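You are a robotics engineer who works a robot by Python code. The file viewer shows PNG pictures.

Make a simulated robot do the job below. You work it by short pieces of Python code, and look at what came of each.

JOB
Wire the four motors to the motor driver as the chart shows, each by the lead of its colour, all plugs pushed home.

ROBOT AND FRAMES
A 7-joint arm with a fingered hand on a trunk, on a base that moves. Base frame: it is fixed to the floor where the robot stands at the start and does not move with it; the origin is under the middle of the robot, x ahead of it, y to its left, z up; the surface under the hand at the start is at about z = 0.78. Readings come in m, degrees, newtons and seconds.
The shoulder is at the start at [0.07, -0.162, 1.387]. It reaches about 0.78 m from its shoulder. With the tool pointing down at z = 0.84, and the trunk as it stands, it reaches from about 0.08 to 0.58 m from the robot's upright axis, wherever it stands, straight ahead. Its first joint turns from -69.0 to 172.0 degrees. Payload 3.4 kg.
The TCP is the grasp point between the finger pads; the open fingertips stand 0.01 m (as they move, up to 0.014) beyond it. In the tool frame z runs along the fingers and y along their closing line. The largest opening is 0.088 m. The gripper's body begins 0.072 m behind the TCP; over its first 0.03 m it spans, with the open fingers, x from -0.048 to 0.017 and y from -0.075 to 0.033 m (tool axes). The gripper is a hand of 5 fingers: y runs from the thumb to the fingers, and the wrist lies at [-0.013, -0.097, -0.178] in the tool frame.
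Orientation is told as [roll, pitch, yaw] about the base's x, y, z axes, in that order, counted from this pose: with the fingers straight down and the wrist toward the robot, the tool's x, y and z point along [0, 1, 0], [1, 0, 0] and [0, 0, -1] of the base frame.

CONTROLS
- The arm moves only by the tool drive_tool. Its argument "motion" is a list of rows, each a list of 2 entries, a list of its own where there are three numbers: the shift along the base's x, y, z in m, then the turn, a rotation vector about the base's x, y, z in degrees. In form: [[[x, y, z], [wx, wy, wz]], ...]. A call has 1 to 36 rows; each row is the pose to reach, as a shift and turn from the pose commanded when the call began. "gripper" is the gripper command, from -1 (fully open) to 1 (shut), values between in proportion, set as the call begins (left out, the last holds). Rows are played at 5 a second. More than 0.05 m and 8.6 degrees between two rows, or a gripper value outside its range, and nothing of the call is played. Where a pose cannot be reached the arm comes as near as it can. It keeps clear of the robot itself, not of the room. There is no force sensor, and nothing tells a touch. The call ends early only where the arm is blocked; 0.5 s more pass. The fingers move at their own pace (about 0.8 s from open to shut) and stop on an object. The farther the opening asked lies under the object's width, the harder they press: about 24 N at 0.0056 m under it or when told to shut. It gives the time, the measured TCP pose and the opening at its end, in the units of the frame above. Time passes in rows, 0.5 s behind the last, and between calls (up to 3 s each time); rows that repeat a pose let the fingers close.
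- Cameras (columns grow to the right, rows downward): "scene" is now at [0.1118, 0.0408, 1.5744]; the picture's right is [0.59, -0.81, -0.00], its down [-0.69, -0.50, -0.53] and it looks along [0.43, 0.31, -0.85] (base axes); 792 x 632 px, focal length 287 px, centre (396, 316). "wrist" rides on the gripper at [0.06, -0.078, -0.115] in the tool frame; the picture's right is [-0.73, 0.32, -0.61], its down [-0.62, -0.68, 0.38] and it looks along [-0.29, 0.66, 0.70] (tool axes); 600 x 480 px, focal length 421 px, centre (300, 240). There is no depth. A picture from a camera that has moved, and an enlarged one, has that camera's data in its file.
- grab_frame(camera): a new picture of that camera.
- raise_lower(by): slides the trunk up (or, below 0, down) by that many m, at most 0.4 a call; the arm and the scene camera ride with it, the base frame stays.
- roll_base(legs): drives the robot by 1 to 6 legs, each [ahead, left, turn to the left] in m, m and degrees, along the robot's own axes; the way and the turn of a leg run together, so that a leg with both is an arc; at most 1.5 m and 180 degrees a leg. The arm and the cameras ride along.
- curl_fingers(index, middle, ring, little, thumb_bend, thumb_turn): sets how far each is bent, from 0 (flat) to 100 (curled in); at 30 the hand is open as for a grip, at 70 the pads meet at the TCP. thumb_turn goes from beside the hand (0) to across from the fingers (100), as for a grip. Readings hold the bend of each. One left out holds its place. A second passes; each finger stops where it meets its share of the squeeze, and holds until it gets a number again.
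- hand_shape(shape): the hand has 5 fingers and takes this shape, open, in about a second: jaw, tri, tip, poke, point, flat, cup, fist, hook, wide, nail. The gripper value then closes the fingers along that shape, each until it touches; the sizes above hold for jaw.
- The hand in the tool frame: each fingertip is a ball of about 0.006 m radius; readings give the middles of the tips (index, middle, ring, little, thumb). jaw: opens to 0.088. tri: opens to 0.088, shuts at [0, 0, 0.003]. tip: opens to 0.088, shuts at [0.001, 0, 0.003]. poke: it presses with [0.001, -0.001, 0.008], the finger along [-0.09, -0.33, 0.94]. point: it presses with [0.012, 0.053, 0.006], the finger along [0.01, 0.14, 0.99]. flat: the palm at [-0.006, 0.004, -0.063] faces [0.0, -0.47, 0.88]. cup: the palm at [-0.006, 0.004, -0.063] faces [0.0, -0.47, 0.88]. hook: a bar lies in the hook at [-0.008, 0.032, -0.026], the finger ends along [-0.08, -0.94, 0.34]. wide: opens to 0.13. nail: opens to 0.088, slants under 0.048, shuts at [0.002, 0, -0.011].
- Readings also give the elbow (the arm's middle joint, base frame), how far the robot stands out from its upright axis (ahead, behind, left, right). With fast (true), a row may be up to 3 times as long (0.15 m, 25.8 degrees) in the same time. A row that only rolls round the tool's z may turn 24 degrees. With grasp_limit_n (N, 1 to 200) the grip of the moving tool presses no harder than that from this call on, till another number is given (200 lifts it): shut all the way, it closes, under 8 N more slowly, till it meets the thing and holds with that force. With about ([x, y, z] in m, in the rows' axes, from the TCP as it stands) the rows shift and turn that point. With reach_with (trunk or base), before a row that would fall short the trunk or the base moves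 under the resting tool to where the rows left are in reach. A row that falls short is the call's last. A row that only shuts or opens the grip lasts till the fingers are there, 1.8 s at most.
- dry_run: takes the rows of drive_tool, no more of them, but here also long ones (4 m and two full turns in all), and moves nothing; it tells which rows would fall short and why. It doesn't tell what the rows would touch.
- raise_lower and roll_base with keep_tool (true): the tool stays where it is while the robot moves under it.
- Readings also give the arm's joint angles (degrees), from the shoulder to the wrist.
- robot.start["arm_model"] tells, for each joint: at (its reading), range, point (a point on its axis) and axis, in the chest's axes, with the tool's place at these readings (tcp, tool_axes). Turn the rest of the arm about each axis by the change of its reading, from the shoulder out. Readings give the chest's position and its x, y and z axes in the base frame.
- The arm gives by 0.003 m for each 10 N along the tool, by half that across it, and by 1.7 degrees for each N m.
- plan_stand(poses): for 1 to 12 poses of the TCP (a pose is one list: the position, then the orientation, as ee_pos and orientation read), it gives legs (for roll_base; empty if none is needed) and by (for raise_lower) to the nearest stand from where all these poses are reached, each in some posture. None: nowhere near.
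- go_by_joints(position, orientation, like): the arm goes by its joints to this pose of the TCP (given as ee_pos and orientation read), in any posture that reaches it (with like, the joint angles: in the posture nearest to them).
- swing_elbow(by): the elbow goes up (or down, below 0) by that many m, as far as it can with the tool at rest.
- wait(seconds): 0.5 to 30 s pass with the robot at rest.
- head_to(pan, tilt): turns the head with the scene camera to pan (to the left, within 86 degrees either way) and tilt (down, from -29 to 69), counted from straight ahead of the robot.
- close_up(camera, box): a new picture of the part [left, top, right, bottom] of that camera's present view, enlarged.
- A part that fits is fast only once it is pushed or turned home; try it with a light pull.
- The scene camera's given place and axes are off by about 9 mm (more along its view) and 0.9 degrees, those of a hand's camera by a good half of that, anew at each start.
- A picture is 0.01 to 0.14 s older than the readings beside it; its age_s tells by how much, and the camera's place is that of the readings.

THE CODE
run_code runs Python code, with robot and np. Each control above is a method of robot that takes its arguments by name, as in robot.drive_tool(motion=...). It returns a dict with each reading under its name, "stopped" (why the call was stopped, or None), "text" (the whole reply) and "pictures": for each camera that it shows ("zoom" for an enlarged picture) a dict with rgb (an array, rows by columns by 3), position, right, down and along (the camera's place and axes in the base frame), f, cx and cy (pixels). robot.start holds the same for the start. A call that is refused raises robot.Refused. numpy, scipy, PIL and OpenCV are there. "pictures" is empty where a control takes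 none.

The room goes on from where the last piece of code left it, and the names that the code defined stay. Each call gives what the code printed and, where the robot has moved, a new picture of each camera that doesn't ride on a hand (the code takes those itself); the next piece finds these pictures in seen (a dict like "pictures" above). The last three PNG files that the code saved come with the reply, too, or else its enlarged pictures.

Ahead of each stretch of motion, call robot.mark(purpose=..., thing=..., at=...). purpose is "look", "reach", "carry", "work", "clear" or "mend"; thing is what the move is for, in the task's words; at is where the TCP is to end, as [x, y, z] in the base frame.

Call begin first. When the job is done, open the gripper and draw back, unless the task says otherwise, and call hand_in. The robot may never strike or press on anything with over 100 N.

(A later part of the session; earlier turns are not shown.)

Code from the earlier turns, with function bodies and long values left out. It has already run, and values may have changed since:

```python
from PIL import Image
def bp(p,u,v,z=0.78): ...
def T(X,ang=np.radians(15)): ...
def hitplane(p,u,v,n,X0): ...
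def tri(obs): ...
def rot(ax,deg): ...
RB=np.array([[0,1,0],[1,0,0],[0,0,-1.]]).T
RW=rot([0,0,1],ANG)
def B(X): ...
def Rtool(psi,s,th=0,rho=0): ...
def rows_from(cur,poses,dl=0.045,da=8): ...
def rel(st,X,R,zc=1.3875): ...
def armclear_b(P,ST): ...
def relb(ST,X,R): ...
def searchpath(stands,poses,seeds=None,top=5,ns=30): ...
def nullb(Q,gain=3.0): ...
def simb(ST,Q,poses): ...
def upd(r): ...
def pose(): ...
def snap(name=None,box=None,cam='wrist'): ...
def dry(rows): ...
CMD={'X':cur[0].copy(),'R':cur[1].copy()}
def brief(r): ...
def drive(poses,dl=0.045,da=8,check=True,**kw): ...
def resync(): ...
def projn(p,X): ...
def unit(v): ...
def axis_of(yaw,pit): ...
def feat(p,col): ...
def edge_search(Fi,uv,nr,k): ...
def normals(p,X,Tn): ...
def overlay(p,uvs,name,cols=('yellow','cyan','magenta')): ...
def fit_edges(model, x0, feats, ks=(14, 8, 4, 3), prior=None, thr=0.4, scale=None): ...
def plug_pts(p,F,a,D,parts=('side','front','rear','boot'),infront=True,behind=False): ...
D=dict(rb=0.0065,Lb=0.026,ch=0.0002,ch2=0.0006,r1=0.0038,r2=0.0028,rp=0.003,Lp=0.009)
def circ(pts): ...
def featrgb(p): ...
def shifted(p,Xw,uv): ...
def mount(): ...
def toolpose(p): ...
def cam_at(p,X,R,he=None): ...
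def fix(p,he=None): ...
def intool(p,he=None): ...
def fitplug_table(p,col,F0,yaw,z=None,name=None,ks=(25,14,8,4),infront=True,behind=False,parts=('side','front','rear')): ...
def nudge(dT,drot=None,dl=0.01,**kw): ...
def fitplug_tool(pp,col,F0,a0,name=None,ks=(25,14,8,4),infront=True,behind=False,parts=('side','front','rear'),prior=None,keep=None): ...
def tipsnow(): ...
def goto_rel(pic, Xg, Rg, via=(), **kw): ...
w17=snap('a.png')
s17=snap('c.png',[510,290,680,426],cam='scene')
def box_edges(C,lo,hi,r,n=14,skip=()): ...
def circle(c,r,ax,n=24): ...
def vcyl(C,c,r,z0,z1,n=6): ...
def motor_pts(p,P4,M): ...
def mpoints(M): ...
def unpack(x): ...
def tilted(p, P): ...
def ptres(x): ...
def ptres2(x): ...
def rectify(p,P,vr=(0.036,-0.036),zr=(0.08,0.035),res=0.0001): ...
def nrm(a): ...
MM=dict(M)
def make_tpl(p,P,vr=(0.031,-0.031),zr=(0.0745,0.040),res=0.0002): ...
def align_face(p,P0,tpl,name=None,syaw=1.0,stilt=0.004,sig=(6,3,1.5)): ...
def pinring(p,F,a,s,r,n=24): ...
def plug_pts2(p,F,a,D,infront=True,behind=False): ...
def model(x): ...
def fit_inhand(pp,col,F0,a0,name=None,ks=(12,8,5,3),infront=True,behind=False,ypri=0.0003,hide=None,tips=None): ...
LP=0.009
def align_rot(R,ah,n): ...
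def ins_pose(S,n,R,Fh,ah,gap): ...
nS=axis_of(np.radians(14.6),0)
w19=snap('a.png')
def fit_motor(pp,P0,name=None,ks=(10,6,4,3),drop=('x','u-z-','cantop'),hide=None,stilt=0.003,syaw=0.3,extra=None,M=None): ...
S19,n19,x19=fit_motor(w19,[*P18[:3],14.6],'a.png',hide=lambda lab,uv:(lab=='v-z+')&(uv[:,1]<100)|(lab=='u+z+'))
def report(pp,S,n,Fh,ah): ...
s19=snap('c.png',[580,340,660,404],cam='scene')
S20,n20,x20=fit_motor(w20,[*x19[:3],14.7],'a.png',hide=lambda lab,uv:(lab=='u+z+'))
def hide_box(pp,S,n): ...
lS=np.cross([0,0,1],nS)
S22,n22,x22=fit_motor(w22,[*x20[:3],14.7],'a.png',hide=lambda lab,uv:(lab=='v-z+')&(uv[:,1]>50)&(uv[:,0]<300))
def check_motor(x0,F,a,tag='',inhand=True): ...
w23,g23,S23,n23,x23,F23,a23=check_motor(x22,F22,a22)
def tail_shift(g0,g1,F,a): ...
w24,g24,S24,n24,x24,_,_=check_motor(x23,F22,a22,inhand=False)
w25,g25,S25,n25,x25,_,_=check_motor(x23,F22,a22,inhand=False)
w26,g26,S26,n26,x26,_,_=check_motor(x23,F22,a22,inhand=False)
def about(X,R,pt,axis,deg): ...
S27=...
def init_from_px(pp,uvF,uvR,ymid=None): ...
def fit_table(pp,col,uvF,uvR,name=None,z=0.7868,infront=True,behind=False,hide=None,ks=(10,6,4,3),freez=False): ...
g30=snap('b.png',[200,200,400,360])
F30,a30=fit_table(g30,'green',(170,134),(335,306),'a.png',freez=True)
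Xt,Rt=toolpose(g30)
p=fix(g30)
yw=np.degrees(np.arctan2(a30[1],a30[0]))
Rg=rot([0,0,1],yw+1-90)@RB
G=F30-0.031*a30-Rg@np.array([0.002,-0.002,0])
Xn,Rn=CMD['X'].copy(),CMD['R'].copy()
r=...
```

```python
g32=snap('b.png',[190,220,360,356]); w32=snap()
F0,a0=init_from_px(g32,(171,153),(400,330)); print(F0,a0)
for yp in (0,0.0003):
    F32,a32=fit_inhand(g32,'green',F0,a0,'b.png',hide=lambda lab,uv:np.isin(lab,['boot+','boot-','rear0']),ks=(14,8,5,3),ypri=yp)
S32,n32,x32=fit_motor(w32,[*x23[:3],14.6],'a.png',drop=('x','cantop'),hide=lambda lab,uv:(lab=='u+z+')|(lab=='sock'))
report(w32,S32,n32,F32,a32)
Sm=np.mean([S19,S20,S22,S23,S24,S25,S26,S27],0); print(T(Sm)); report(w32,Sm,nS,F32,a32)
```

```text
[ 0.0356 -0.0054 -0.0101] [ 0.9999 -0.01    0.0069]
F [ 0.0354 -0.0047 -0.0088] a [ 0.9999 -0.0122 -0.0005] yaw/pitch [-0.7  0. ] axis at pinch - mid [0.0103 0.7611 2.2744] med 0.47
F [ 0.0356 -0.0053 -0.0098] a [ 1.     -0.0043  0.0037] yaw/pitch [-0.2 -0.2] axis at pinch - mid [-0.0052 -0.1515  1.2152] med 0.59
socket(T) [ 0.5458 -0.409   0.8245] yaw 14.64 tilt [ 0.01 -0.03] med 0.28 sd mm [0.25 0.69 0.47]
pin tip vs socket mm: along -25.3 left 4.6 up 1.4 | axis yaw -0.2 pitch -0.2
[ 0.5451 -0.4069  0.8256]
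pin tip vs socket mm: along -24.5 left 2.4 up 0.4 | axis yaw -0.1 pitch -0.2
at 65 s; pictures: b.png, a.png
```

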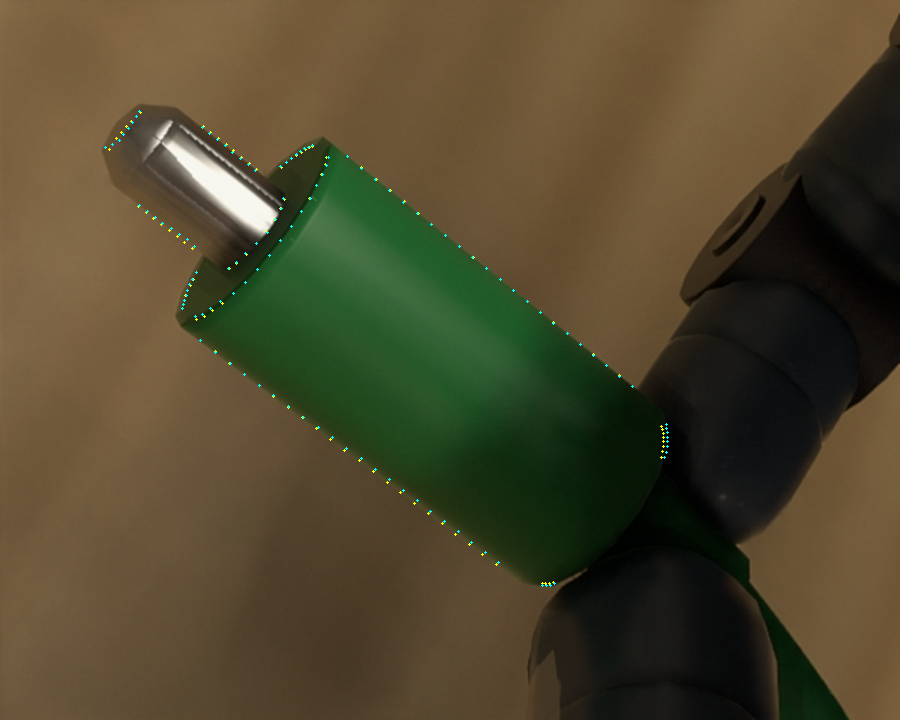

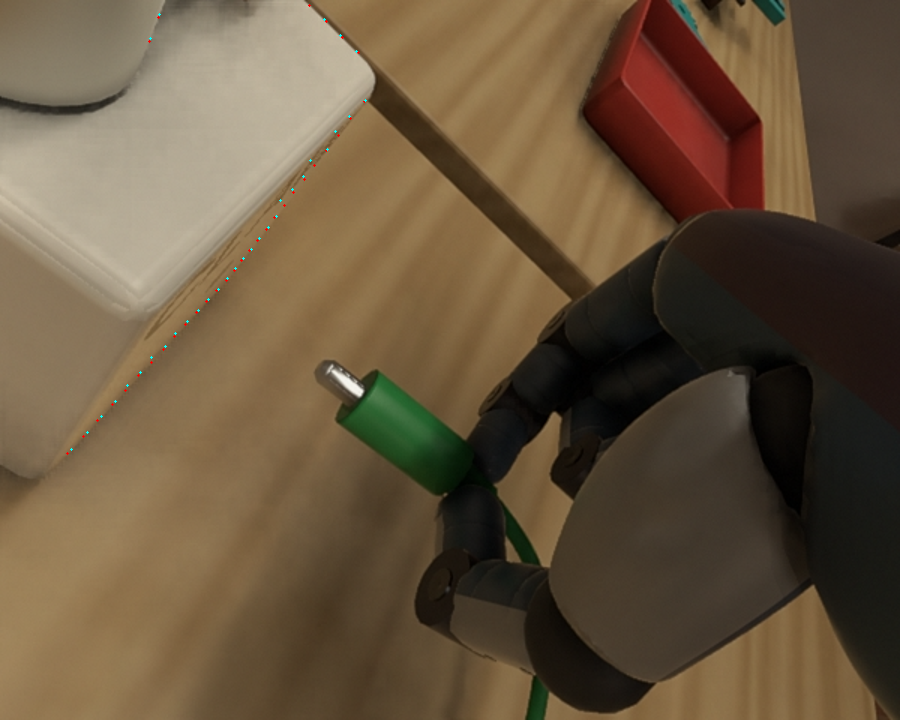

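```python
robot.mark(purpose='work',thing='green plug into the CLAW socket',at=B([0.511,-0.412,0.816]).tolist())
Fh=np.array([0.0355,-0.005,-0.0093]); ah=unit([1,-0.008,0.002])
Xg,Rg=ins_pose(Sm,nS,toolpose(w32)[1],Fh,ah,0.002); Xv,_=ins_pose(Sm,nS,Rg,Fh,ah,0.012)
r=goto_rel(w32,Xg+[0,0,0.0005],Rg,via=[(Xv+[0,0,0.0005],Rg)],dl=0.007); print(r['fingertips'])
def check_motor(x0,F,a,box=[220,220,380,348],inhand=True,ypri=0.0005,col='green'):
    w=snap(); g_=snap('b.png',box)
    p=fix(w); Rm=rot([0,0,1],14.7); cc=projn(p,x0[:3]+Rm@[MM['cu'],MM['cv'],0.100])[0]; cb=projn(p,x0[:3]+Rm@[MM['cu'],MM['cv'],0.085])[0]
    dist=(x0[:3]+Rm@[MM['cu'],MM['cv'],0.1]-p['position'])@p['along']; rr=0.0165*p['f']/dist
    S_,n_,x_=fit_motor(w,[*x0[:3],14.7],'a.png',hide=lambda lab,uv:np.isin(lab,['v-z+','u-z+','u+z+'])&((np.linalg.norm(uv-cc,axis=1)<rr)|(np.linalg.norm(uv-cb,axis=1)<rr*0.8)))
    print('as before: ',end=''); report(w,S_,n_,F,a)
    if inhand:
        hb=hide_box(g_,S_,n_)
        F,a=fit_inhand(g_,col,F,a,'c.png',hide=lambda lab,uv:hb(lab,uv)|np.isin(lab,['boot+','boot-','rear0']),ks=(20,12,8,5,3),ypri=ypri); report(w,S_,n_,F,a)
    return w,g_,S_,n_,x_,F,a
w33,g33,S33,n33,x33,F33,a33=check_motor(x23,Fh,ah)
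```

```text
t 66.0 stopped None tcp(T) [ 0.4992 -0.4128  0.8174] ori [-0.1, -0.1, -75.8] w 0.0 q [2.7, 80.4, -64.3, 59.4, 62.6, -43.5, 127.5]
   elbow(T) [ 0.3335 -0.2565  1.2047] base [-0.0018, 0.1055, 45.3] chest z 1.2808 bend [76.0, 99.0, 100.0, 100.0, 50.0, 100.0]
[[0.0034, 0.0014, -0.011], [-0.0069, -0.0031, -0.0477], [-0.0207, -0.0053, -0.0531], [-0.0301, -0.0051, -0.0577], [0.0012, -0.0115, -0.0112]]
socket(T) [ 0.5448 -0.4077  0.8259] yaw 15.13 tilt [0.03 0.09] med 0.33 sd mm [0.21 0.36 0.22]
as before: pin tip vs socket mm: along -2.1 left 0.4 up -0.1 | axis yaw -0.5 pitch -0.3
F [ 0.0356 -0.0055 -0.0097] a [ 1.     -0.0077  0.0049] yaw/pitch [-0.4 -0.3] axis at pinch - mid [-0.0075 -0.2115  1.2086] med 0.63
pin tip vs socket mm: along -2.0 left 0.9 up 0.3 | axis yaw -0.6 pitch -0.4
at 66 s; pictures: scene, b.png, a.png, c.png
```

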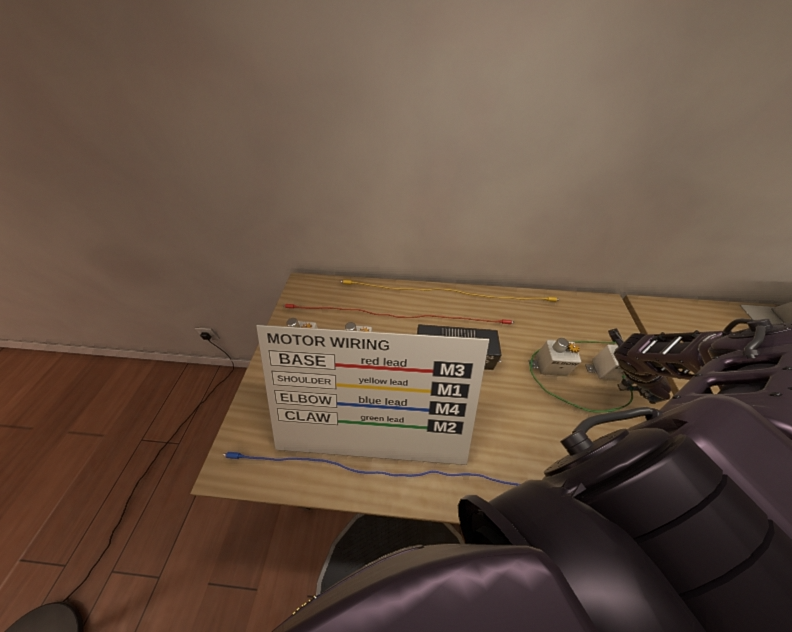

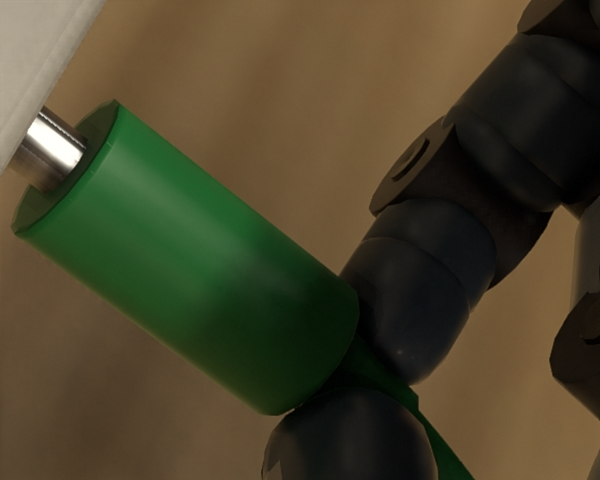

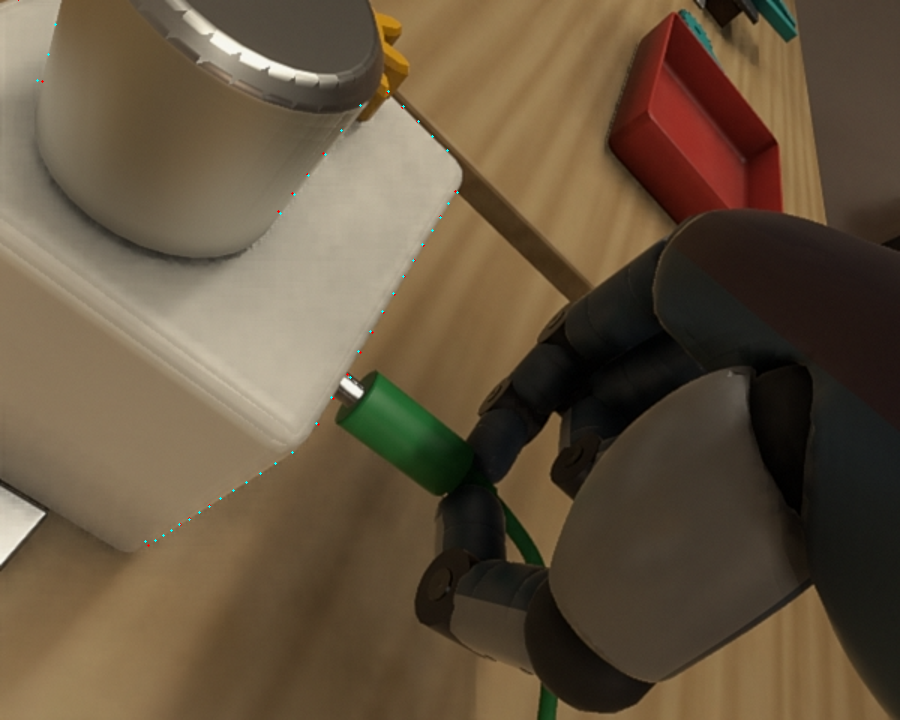

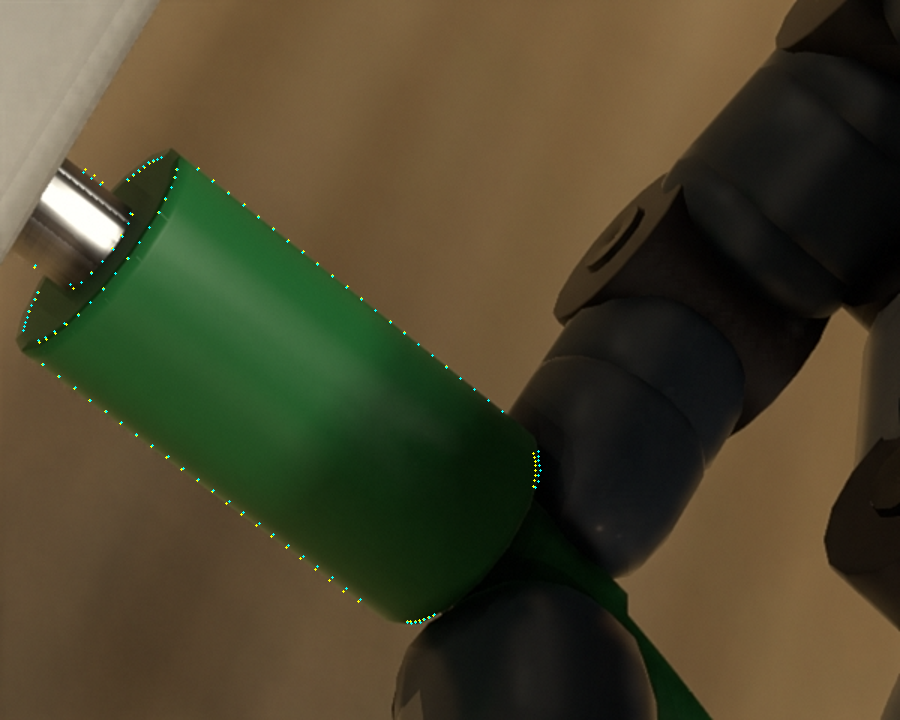

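```python
r=drive([(CMD['X']+0.009*nS,CMD['R'])],dl=0.0023,check=False); print(r['fingertips'])
w34,g34,S34,n34,x34,F34,a34=check_motor(x33,Fh,ah)
```

```text
t 67.2 stopped None tcp(T) [ 0.5052 -0.4139  0.816 ] ori [0.1, -0.1, -75.9] w 0.0 q [4.1, 79.1, -63.5, 56.8, 63.3, -44.3, 124.7]
   elbow(T) [ 0.335  -0.25    1.1995] base [-0.0019, 0.1054, 45.3] chest z 1.2807 bend [76.0, 99.0, 100.0, 100.0, 50.0, 100.0]
[[0.0034, 0.0014, -0.011], [-0.0069, -0.0031, -0.0477], [-0.0207, -0.0053, -0.0531], [-0.0301, -0.0051, -0.0577], [0.0013, -0.0117, -0.0111]]
socket(T) [ 0.5456 -0.4073  0.8255] yaw 14.82 tilt [-0.48  0.61] med 0.25 sd mm [0.17 0.53 0.19]
as before: pin tip vs socket mm: along 4.5 left -1.2 up 0.4 | axis yaw -0.3 pitch -0.7
F [ 0.0327 -0.0042 -0.0071] a [ 0.9991 -0.0071  0.0423] yaw/pitch [-0.4 -2.4] axis at pinch - mid [-0.1041  1.1205  2.6485] med 0.25
pin tip vs socket mm: along 1.7 left -1.9 up -2.2 | axis yaw -0.3 pitch -3.0
at 67 s; pictures: scene, b.png, a.png, c.png
```

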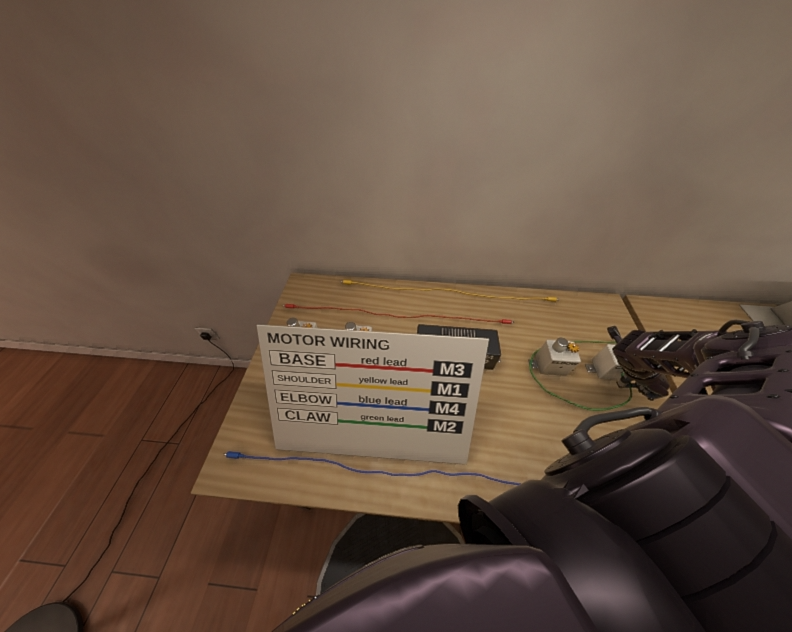

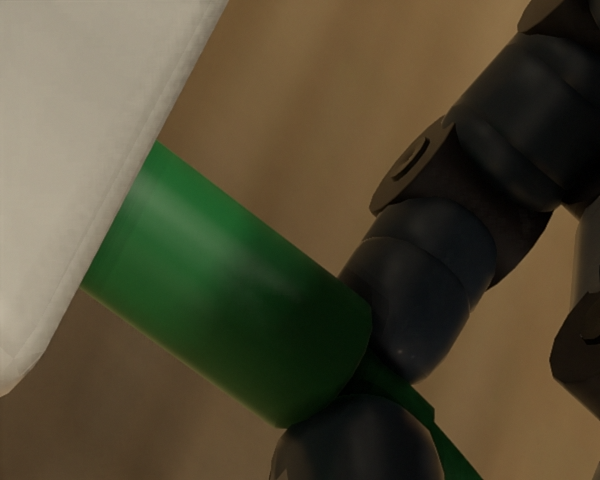

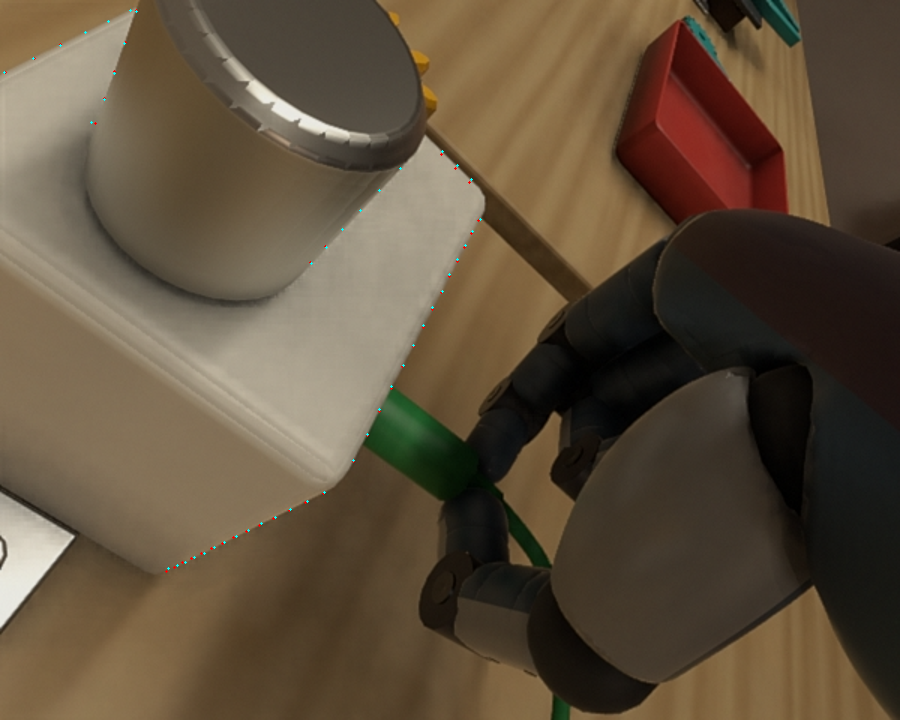

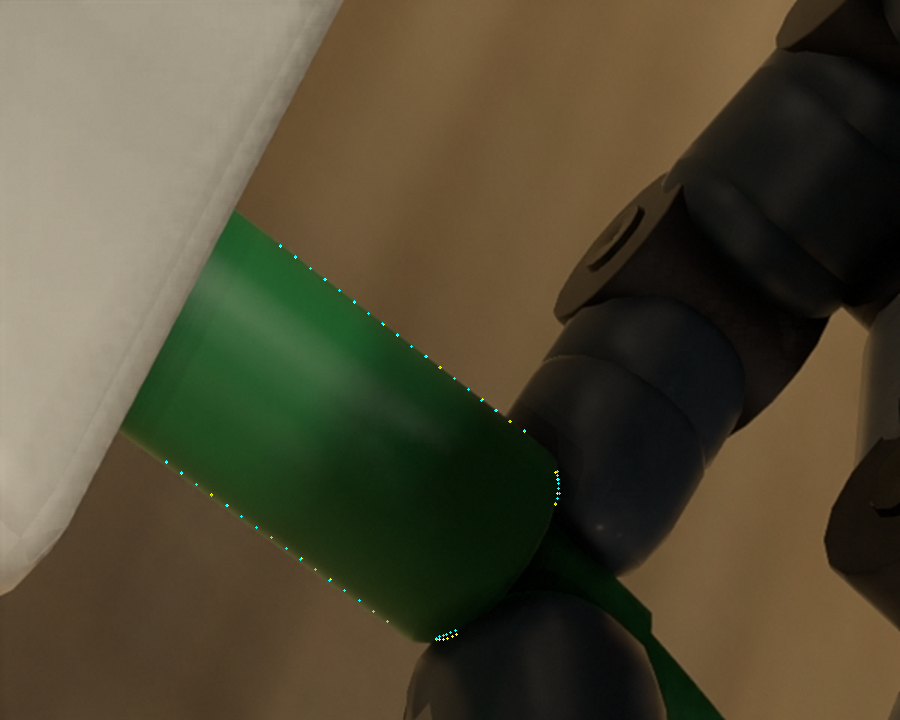

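```python
r=drive([(CMD['X']+0.004*nS+0.0008*lS,CMD['R'])],dl=0.0014,check=False); print(r['fingertips'])
w35,g35,S35,n35,x35,F35,a35=check_motor(x33,Fh,ah)
```

```text
t 68.2 stopped None tcp(T) [ 0.5078 -0.4114  0.816 ] ori [0.0, -0.2, -75.9] w 0.0 q [4.6, 78.6, -63.3, 55.9, 63.4, -44.8, 123.8]
   elbow(T) [ 0.3366 -0.2533  1.1967] base [-0.0019, 0.1054, 45.3] chest z 1.2814 bend [76.0, 99.0, 100.0, 100.0, 50.0, 100.0]
[[0.0033, 0.0028, -0.0108], [-0.0069, -0.0031, -0.0477], [-0.0207, -0.0053, -0.0531], [-0.0301, -0.0051, -0.0577], [0.0013, -0.0117, -0.0111]]
socket(T) [ 0.5462 -0.406   0.8257] yaw 14.85 tilt [-0.48  0.6 ] med 0.21 sd mm [0.15 0.51 0.18]
as before: pin tip vs socket mm: along 6.2 left -0.9 up -0.1 | axis yaw -0.3 pitch -0.8
F [ 0.0323 -0.0034 -0.0066] a [0.9976 0.0268 0.064 ] yaw/pitch [ 1.5 -3.7] axis at pinch - mid [-0.1637  0.2392  2.4527] med 0.3
pin tip vs socket mm: along 2.9 left -2.8 up -3.4 | axis yaw -2.3 pitch -4.3
at 68 s; pictures: scene, b.png, a.png, c.png
```

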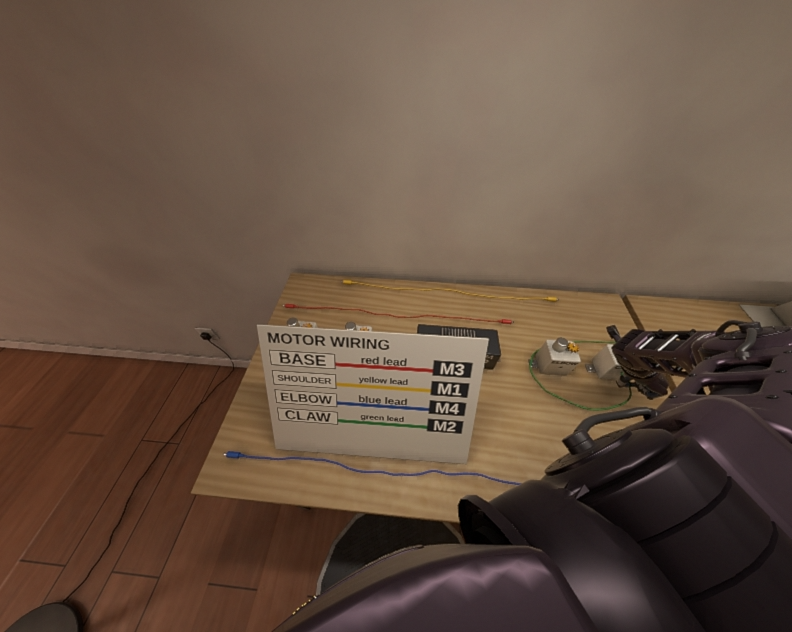

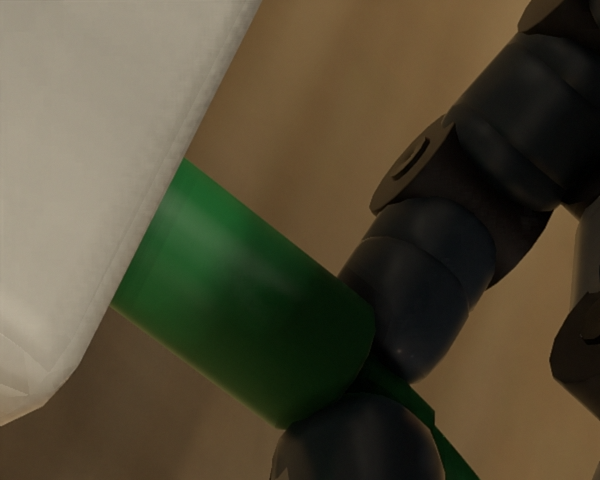

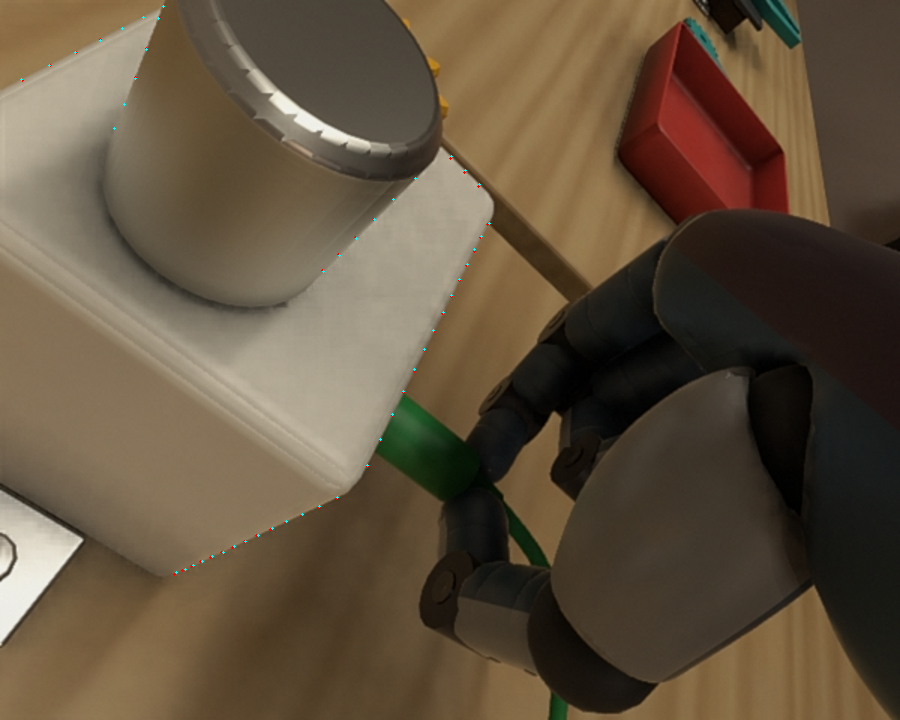

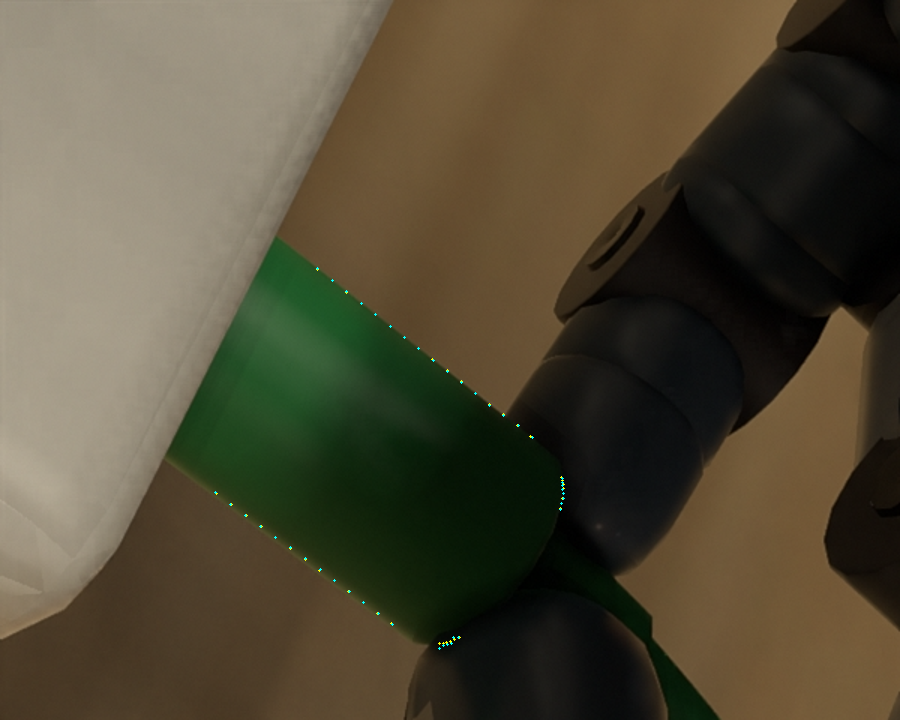

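```python
r=drive([(CMD['X']+0.006*nS+0.0003*lS,CMD['R'])],dl=0.0016,check=False); print(r['fingertips'])
w36,g36,S36,n36,x36,F36,a36=check_motor(x33,Fh,ah,inhand=False); tail_shift(g33,g36,Fh,ah); print(T(CMD['X']))
s36=snap('c.png',[580,340,660,404],cam='scene')
```

```text
t 69.5 stopped None tcp(T) [ 0.5121 -0.4124  0.8159] ori [-0.2, -0.3, -75.9] w 0.0 q [5.8, 77.5, -62.8, 53.7, 63.7, -45.5, 121.7]
   elbow(T) [ 0.3395 -0.2501  1.1921] base [-0.0019, 0.1055, 45.3] chest z 1.2809 bend [76.0, 99.0, 100.0, 100.0, 50.0, 100.0]
[[0.0033, 0.0028, -0.0108], [-0.0069, -0.0031, -0.0477], [-0.0207, -0.0053, -0.0531], [-0.0301, -0.0051, -0.0577], [0.0013, -0.0117, -0.0111]]
socket(T) [ 0.5459 -0.4063  0.825 ] yaw 14.86 tilt [-0.56  0.55] med 0.34 sd mm [0.18 0.42 0.22]
as before: pin tip vs socket mm: along 11.3 left -0.9 up -0.4 | axis yaw -0.3 pitch -1.0
tail shift px [12  9] -> back 1.4 mm, across 0.0 mm
[ 0.5197 -0.4103  0.8165]
at 70 s; pictures: scene, b.png, a.png, c.png
```

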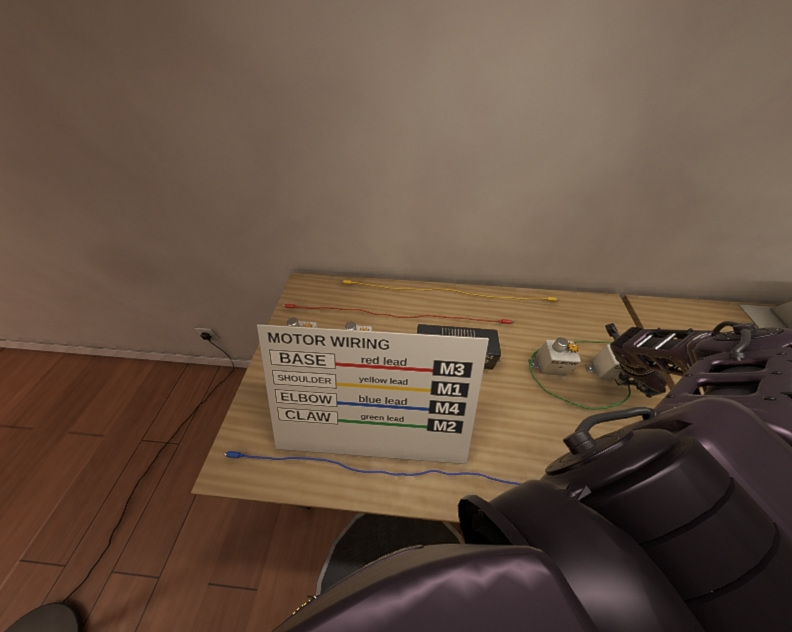

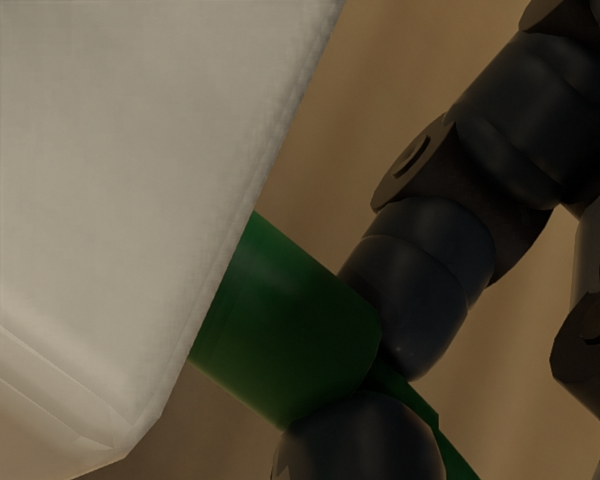

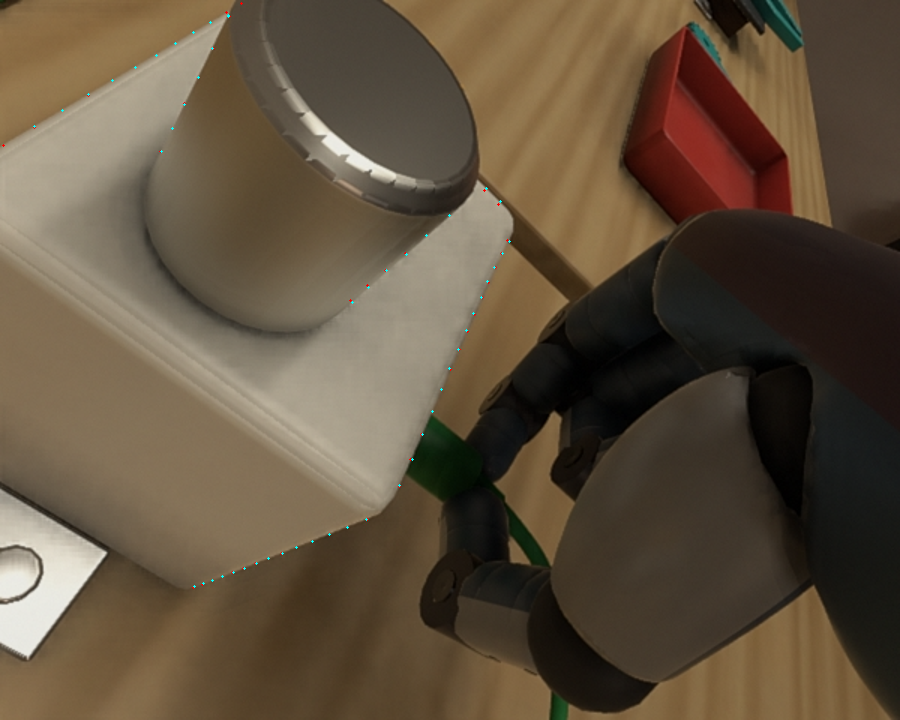

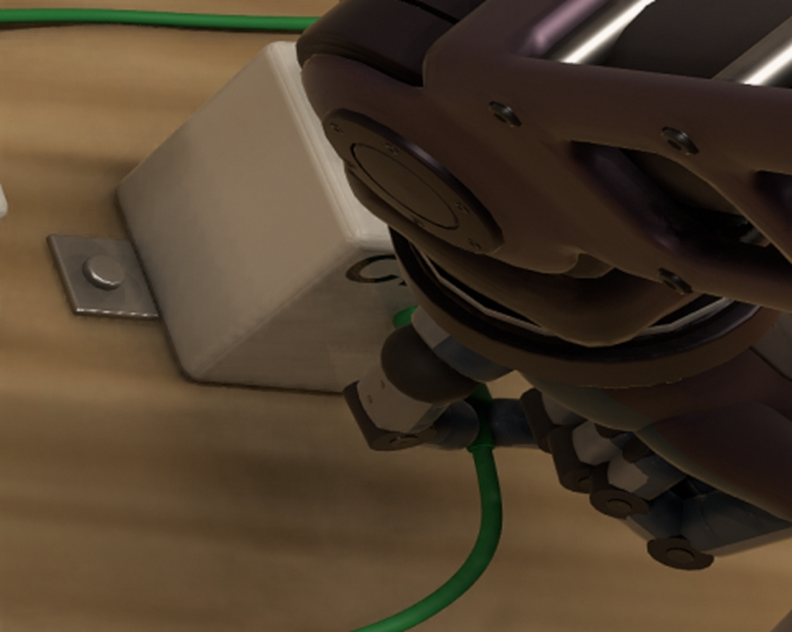

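```python
r=drive([(CMD['X']+0.002*nS,CMD['R'])],dl=0.0011,check=False); print(r['fingertips'])
w37,g37,S37,n37,x37,_,_=check_motor(x33,Fh,ah,inhand=False)
def depth_by_tail(g_,S_,n_,col='green',d0=0.009,name='c.png',hidefn=None):
    # plug on the socket's axis (free sideways within 1 mm), depth from its rear edge
    p=fix(g_); l_=np.cross([0,0,1],n_); hb=hidefn or hide_box(g_,S_,n_); ray_=unit(S_-p['position']); ac=unit(np.cross(ray_,n_))
    def geo(x): a=unit(n_+x[2]*ac); return S_+x[1]*ac-(LP-x[0])*a,a
    X,Tn,lab=plug_pts2(p,*geo([d0,0,0]),D); m=np.isin(lab,['side+','side-','rear+','rear-'])&~hb(lab,projn(p,X))
    model=lambda x:[(p,)+tuple(v[m] for v in plug_pts2(p,*geo(x),D)[:2])]
    x,obs,s=fit_edges(model,[d0,0,0],[feat(p,col)],ks=(20,12,6,4),thr=0.15)
    overlay(p,[projn(p,model(x)[0][1]),obs[0][0][obs[0][2]]],name); print('depth %.1f mm, across %.1f mm, tilt %.1f'%(x[0]*1e3,x[1]*1e3,np.degrees(x[2]))); return x[0]
for g_,S_,n_,d0 in [(g34,S34,n34,0.003),(g35,S35,n35,0.0043),(g36,S36,n36,0.009),(g37,S37,n37,0.009)]: depth_by_tail(g_,S_,n_,d0=d0)
```

```text
t 70.2 stopped None tcp(T) [ 0.5139 -0.4125  0.8157] ori [0.0, -0.3, -76.1] w 0.0 q [6.1, 77.2, -62.7, 53.2, 63.5, -45.6, 121.5]
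   elbow(T) [ 0.3424 -0.2495  1.1891] base [-0.0019, 0.1054, 45.3] chest z 1.2807 bend [76.0, 99.0, 100.0, 100.0, 50.0, 100.0]
[[0.0033, 0.0028, -0.0108], [-0.0069, -0.0031, -0.0477], [-0.0207, -0.0053, -0.0531], [-0.0301, -0.0051, -0.0577], [-0.0002, -0.012, -0.0113]]
socket(T) [ 0.5463 -0.4065  0.8256] yaw 14.78 tilt [-0.62  0.65] med 0.27 sd mm [0.17 0.35 0.19]
as before: pin tip vs socket mm: along 12.3 left -1.0 up -0.3 | axis yaw -0.4 pitch -0.9
depth 2.7 mm, across 0.3 mm, tilt -1.5
depth 4.0 mm, across 0.1 mm, tilt -1.0
depth 8.6 mm, across -0.1 mm, tilt -1.6
depth 8.5 mm, across -0.1 mm, tilt -1.7
at 70 s; pictures: scene, b.png, a.png, c.png
```

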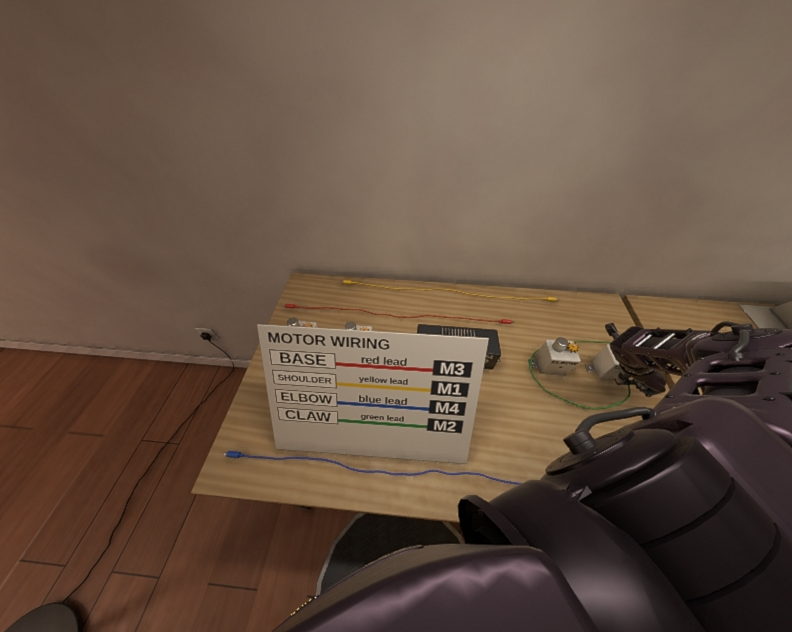

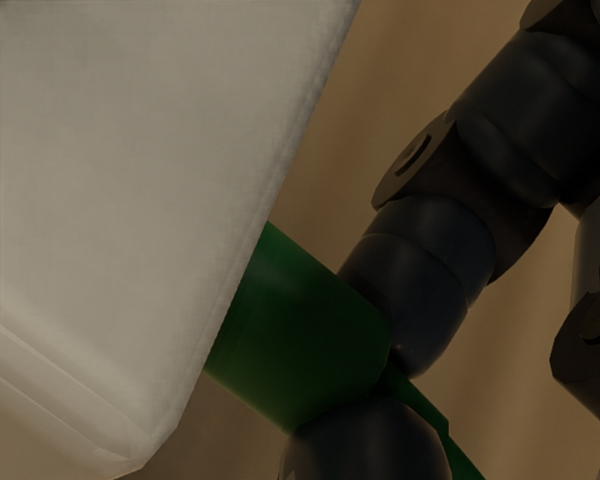

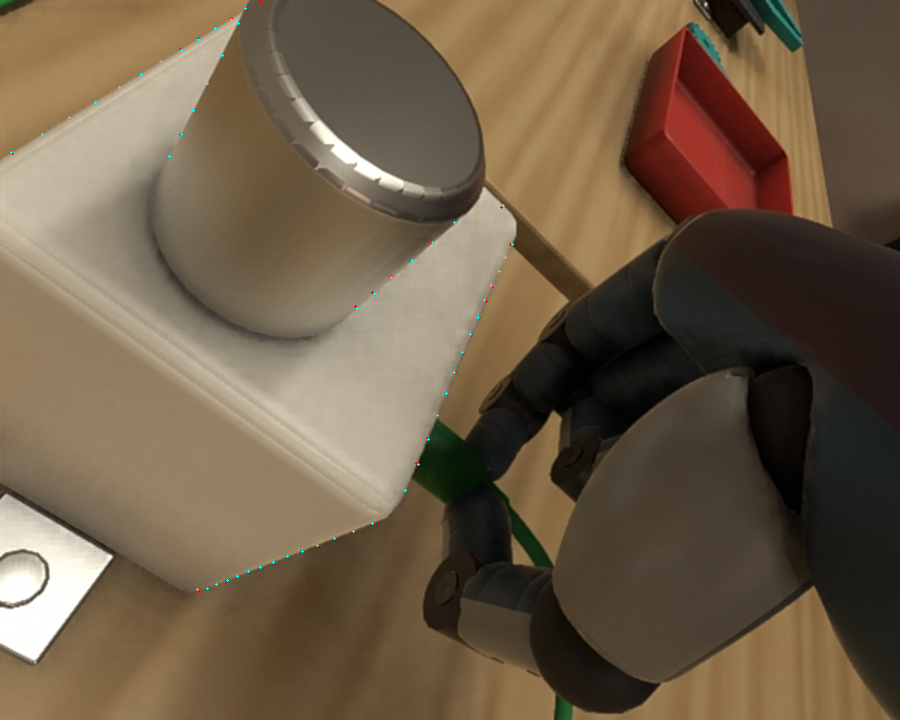

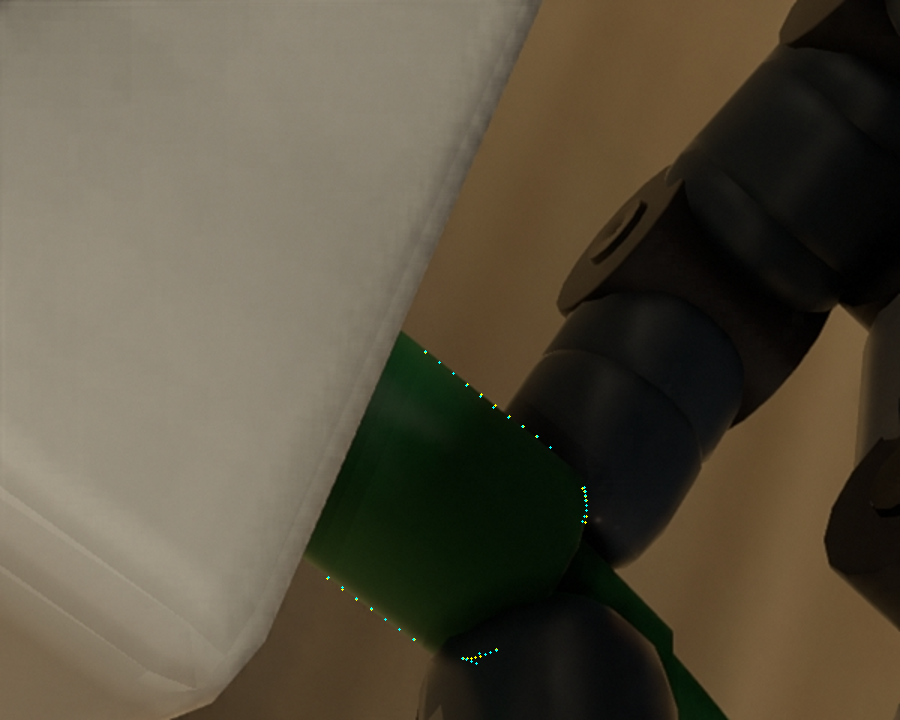

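```python
robot.mark(purpose='clear',thing='green plug in the CLAW socket',at=B([0.47,-0.40,0.88]).tolist())
Xn,Rn=CMD['X'].copy(),CMD['R'].copy()
r=drive([(Xn-0.008*nS,Rn)],dl=0.0045,check=False)
Xn=CMD['X'].copy()
r=drive([(Xn-0.001*nS,Rn),(Xn-0.002*nS,Rn),(Xn-0.008*nS+[0,0,0.012],Rn),(B([0.485,-0.40,0.855]),RW@Rtool(5,1)),(B([0.465,-0.385,0.885]),RW@Rtool(20,1))],gripper=1-2*0.024/0.088)
w38=snap('a.png'); s38=snap('c.png',[520,300,680,428],cam='scene')
p=fix(w38); uv=projn(p,Sm)[0]; print(uv); g38=snap('b.png',[max(uv[0]-50,0),uv[1]-40,max(uv[0]-50,0)+130,uv[1]+64])
```

```text
t 70.8 stopped None tcp(T) [ 0.5123 -0.411   0.8158] ori [0.4, -0.1, -75.9] w 0.0 q [4.8, 78.3, -62.9, 55.4, 63.1, -44.7, 123.8]
   elbow(T) [ 0.3395 -0.2506  1.1959] base [-0.0017, 0.1055, 45.3] chest z 1.2798 bend [76.0, 99.0, 100.0, 100.0, 50.0, 100.0]
t 72.4 stopped None tcp(T) [ 0.4633 -0.3866  0.8845] ori [0.1, 0.0, -55.2] w 0.0245 q [0.4, 98.9, -77.2, 90.4, 33.0, -34.1, 153.6]
   elbow(T) [ 0.3329 -0.2668  1.3094] base [-0.0019, 0.1055, 45.3] chest z 1.2906 bend [70.0, 93.0, 96.0, 97.0, 50.0, 100.0]
[153.8726 188.7698]
at 72 s; pictures: scene, a.png, c.png, b.png
```

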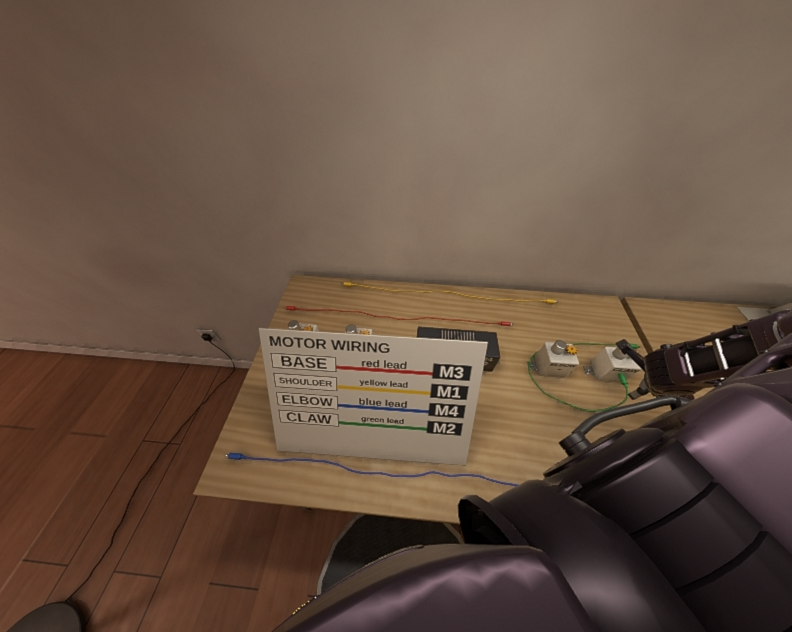

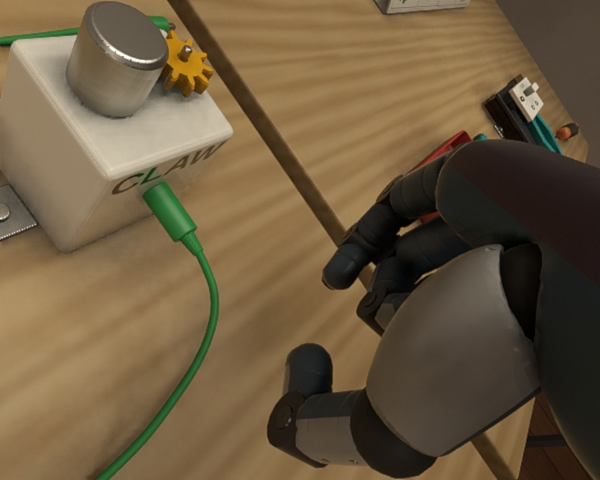

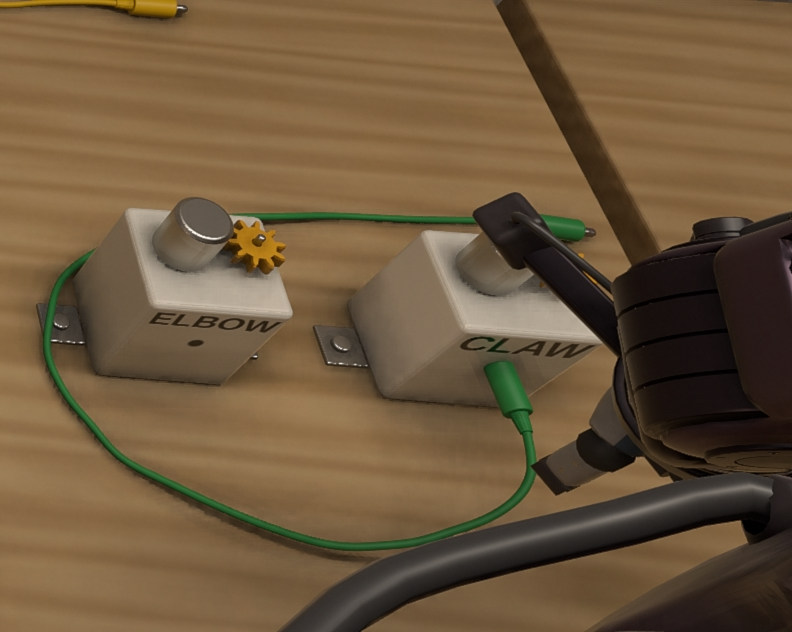

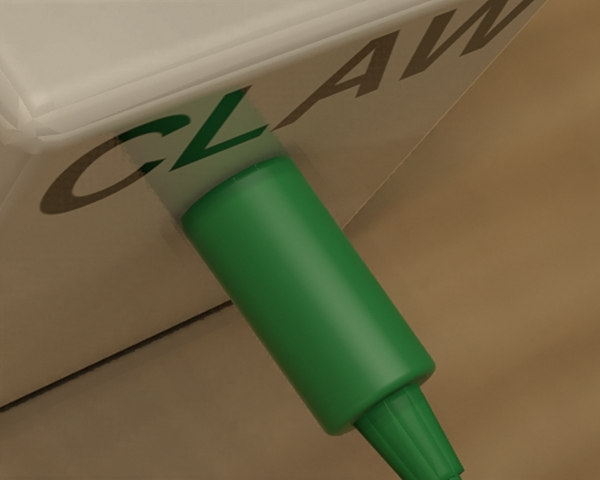

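```python
g38r=snap('a.png',[90,0,210,96]); s38b=snap('b.png',[480,280,620,392],cam='scene')
p=fix(w38); print('green right tip/front',T(bp(p,173,26,0.7868)),T(bp(p,166,24,0.7868)))
print(T(bp(s38,584,230,0.7868)),T(bp(s38,541,225,0.7868)),'claw sock by scene',T(bp(s38,499,372,0.825)))
def toolcam(sp,w_,Xtool,uv):
    Xt,Rt=toolpose(w_); q=dict(sp); q['position']=Rt.T@(sp['position']-Xt)
    for k in ('right','down','along'): q[k]=Rt.T@sp[k]
    return shifted(q,np.array(Xtool),uv)
c19=toolcam(s19,w19,np.array([0.017,-0.0031,-0.0109])-0.026*unit([1,0,-0.08]),(517,503))
c17=toolcam(s17,w17,np.array([0.0166,-0.003,-0.011])+0.008*unit([1,0,-0.09]),(482,234))
Image.fromarray(s17['rgb'][200:340,460:720]).resize((1300,700),Image.BICUBIC).save('c.png')
for n,uv in dict(mid=(590,490),ring=(643,527),little=(707,577)).items():
    print(n,[hitplane(c19,*uv,[1,0,0],[x_,0,0]) for x_ in {'mid':[-0.014],'ring':[-0.028],'little':[-0.040,-0.045]}[n]])
print(tri([(c19,707,577),(c17,668,297)]))
```

```text
green right tip/front [ 0.6599 -0.5269  0.7868] [ 0.662  -0.522   0.7868]
[ 0.652  -0.5161  0.7868] [ 0.6533 -0.4928  0.7868] claw sock by scene [ 0.5329 -0.4021  0.825 ]
mid [array([-0.014 ,  0.0017, -0.0251])]
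ring [array([-0.028 ,  0.0023, -0.0331])]
little [array([-0.04  ,  0.0104, -0.0335]), array([-0.045 ,  0.003 , -0.0415])]
(array([-0.0394,  0.0115, -0.0338]), [0.0010532948101652914, 0.0010532948101651361])
at 72 s; pictures: a.png, b.png, c.png
```

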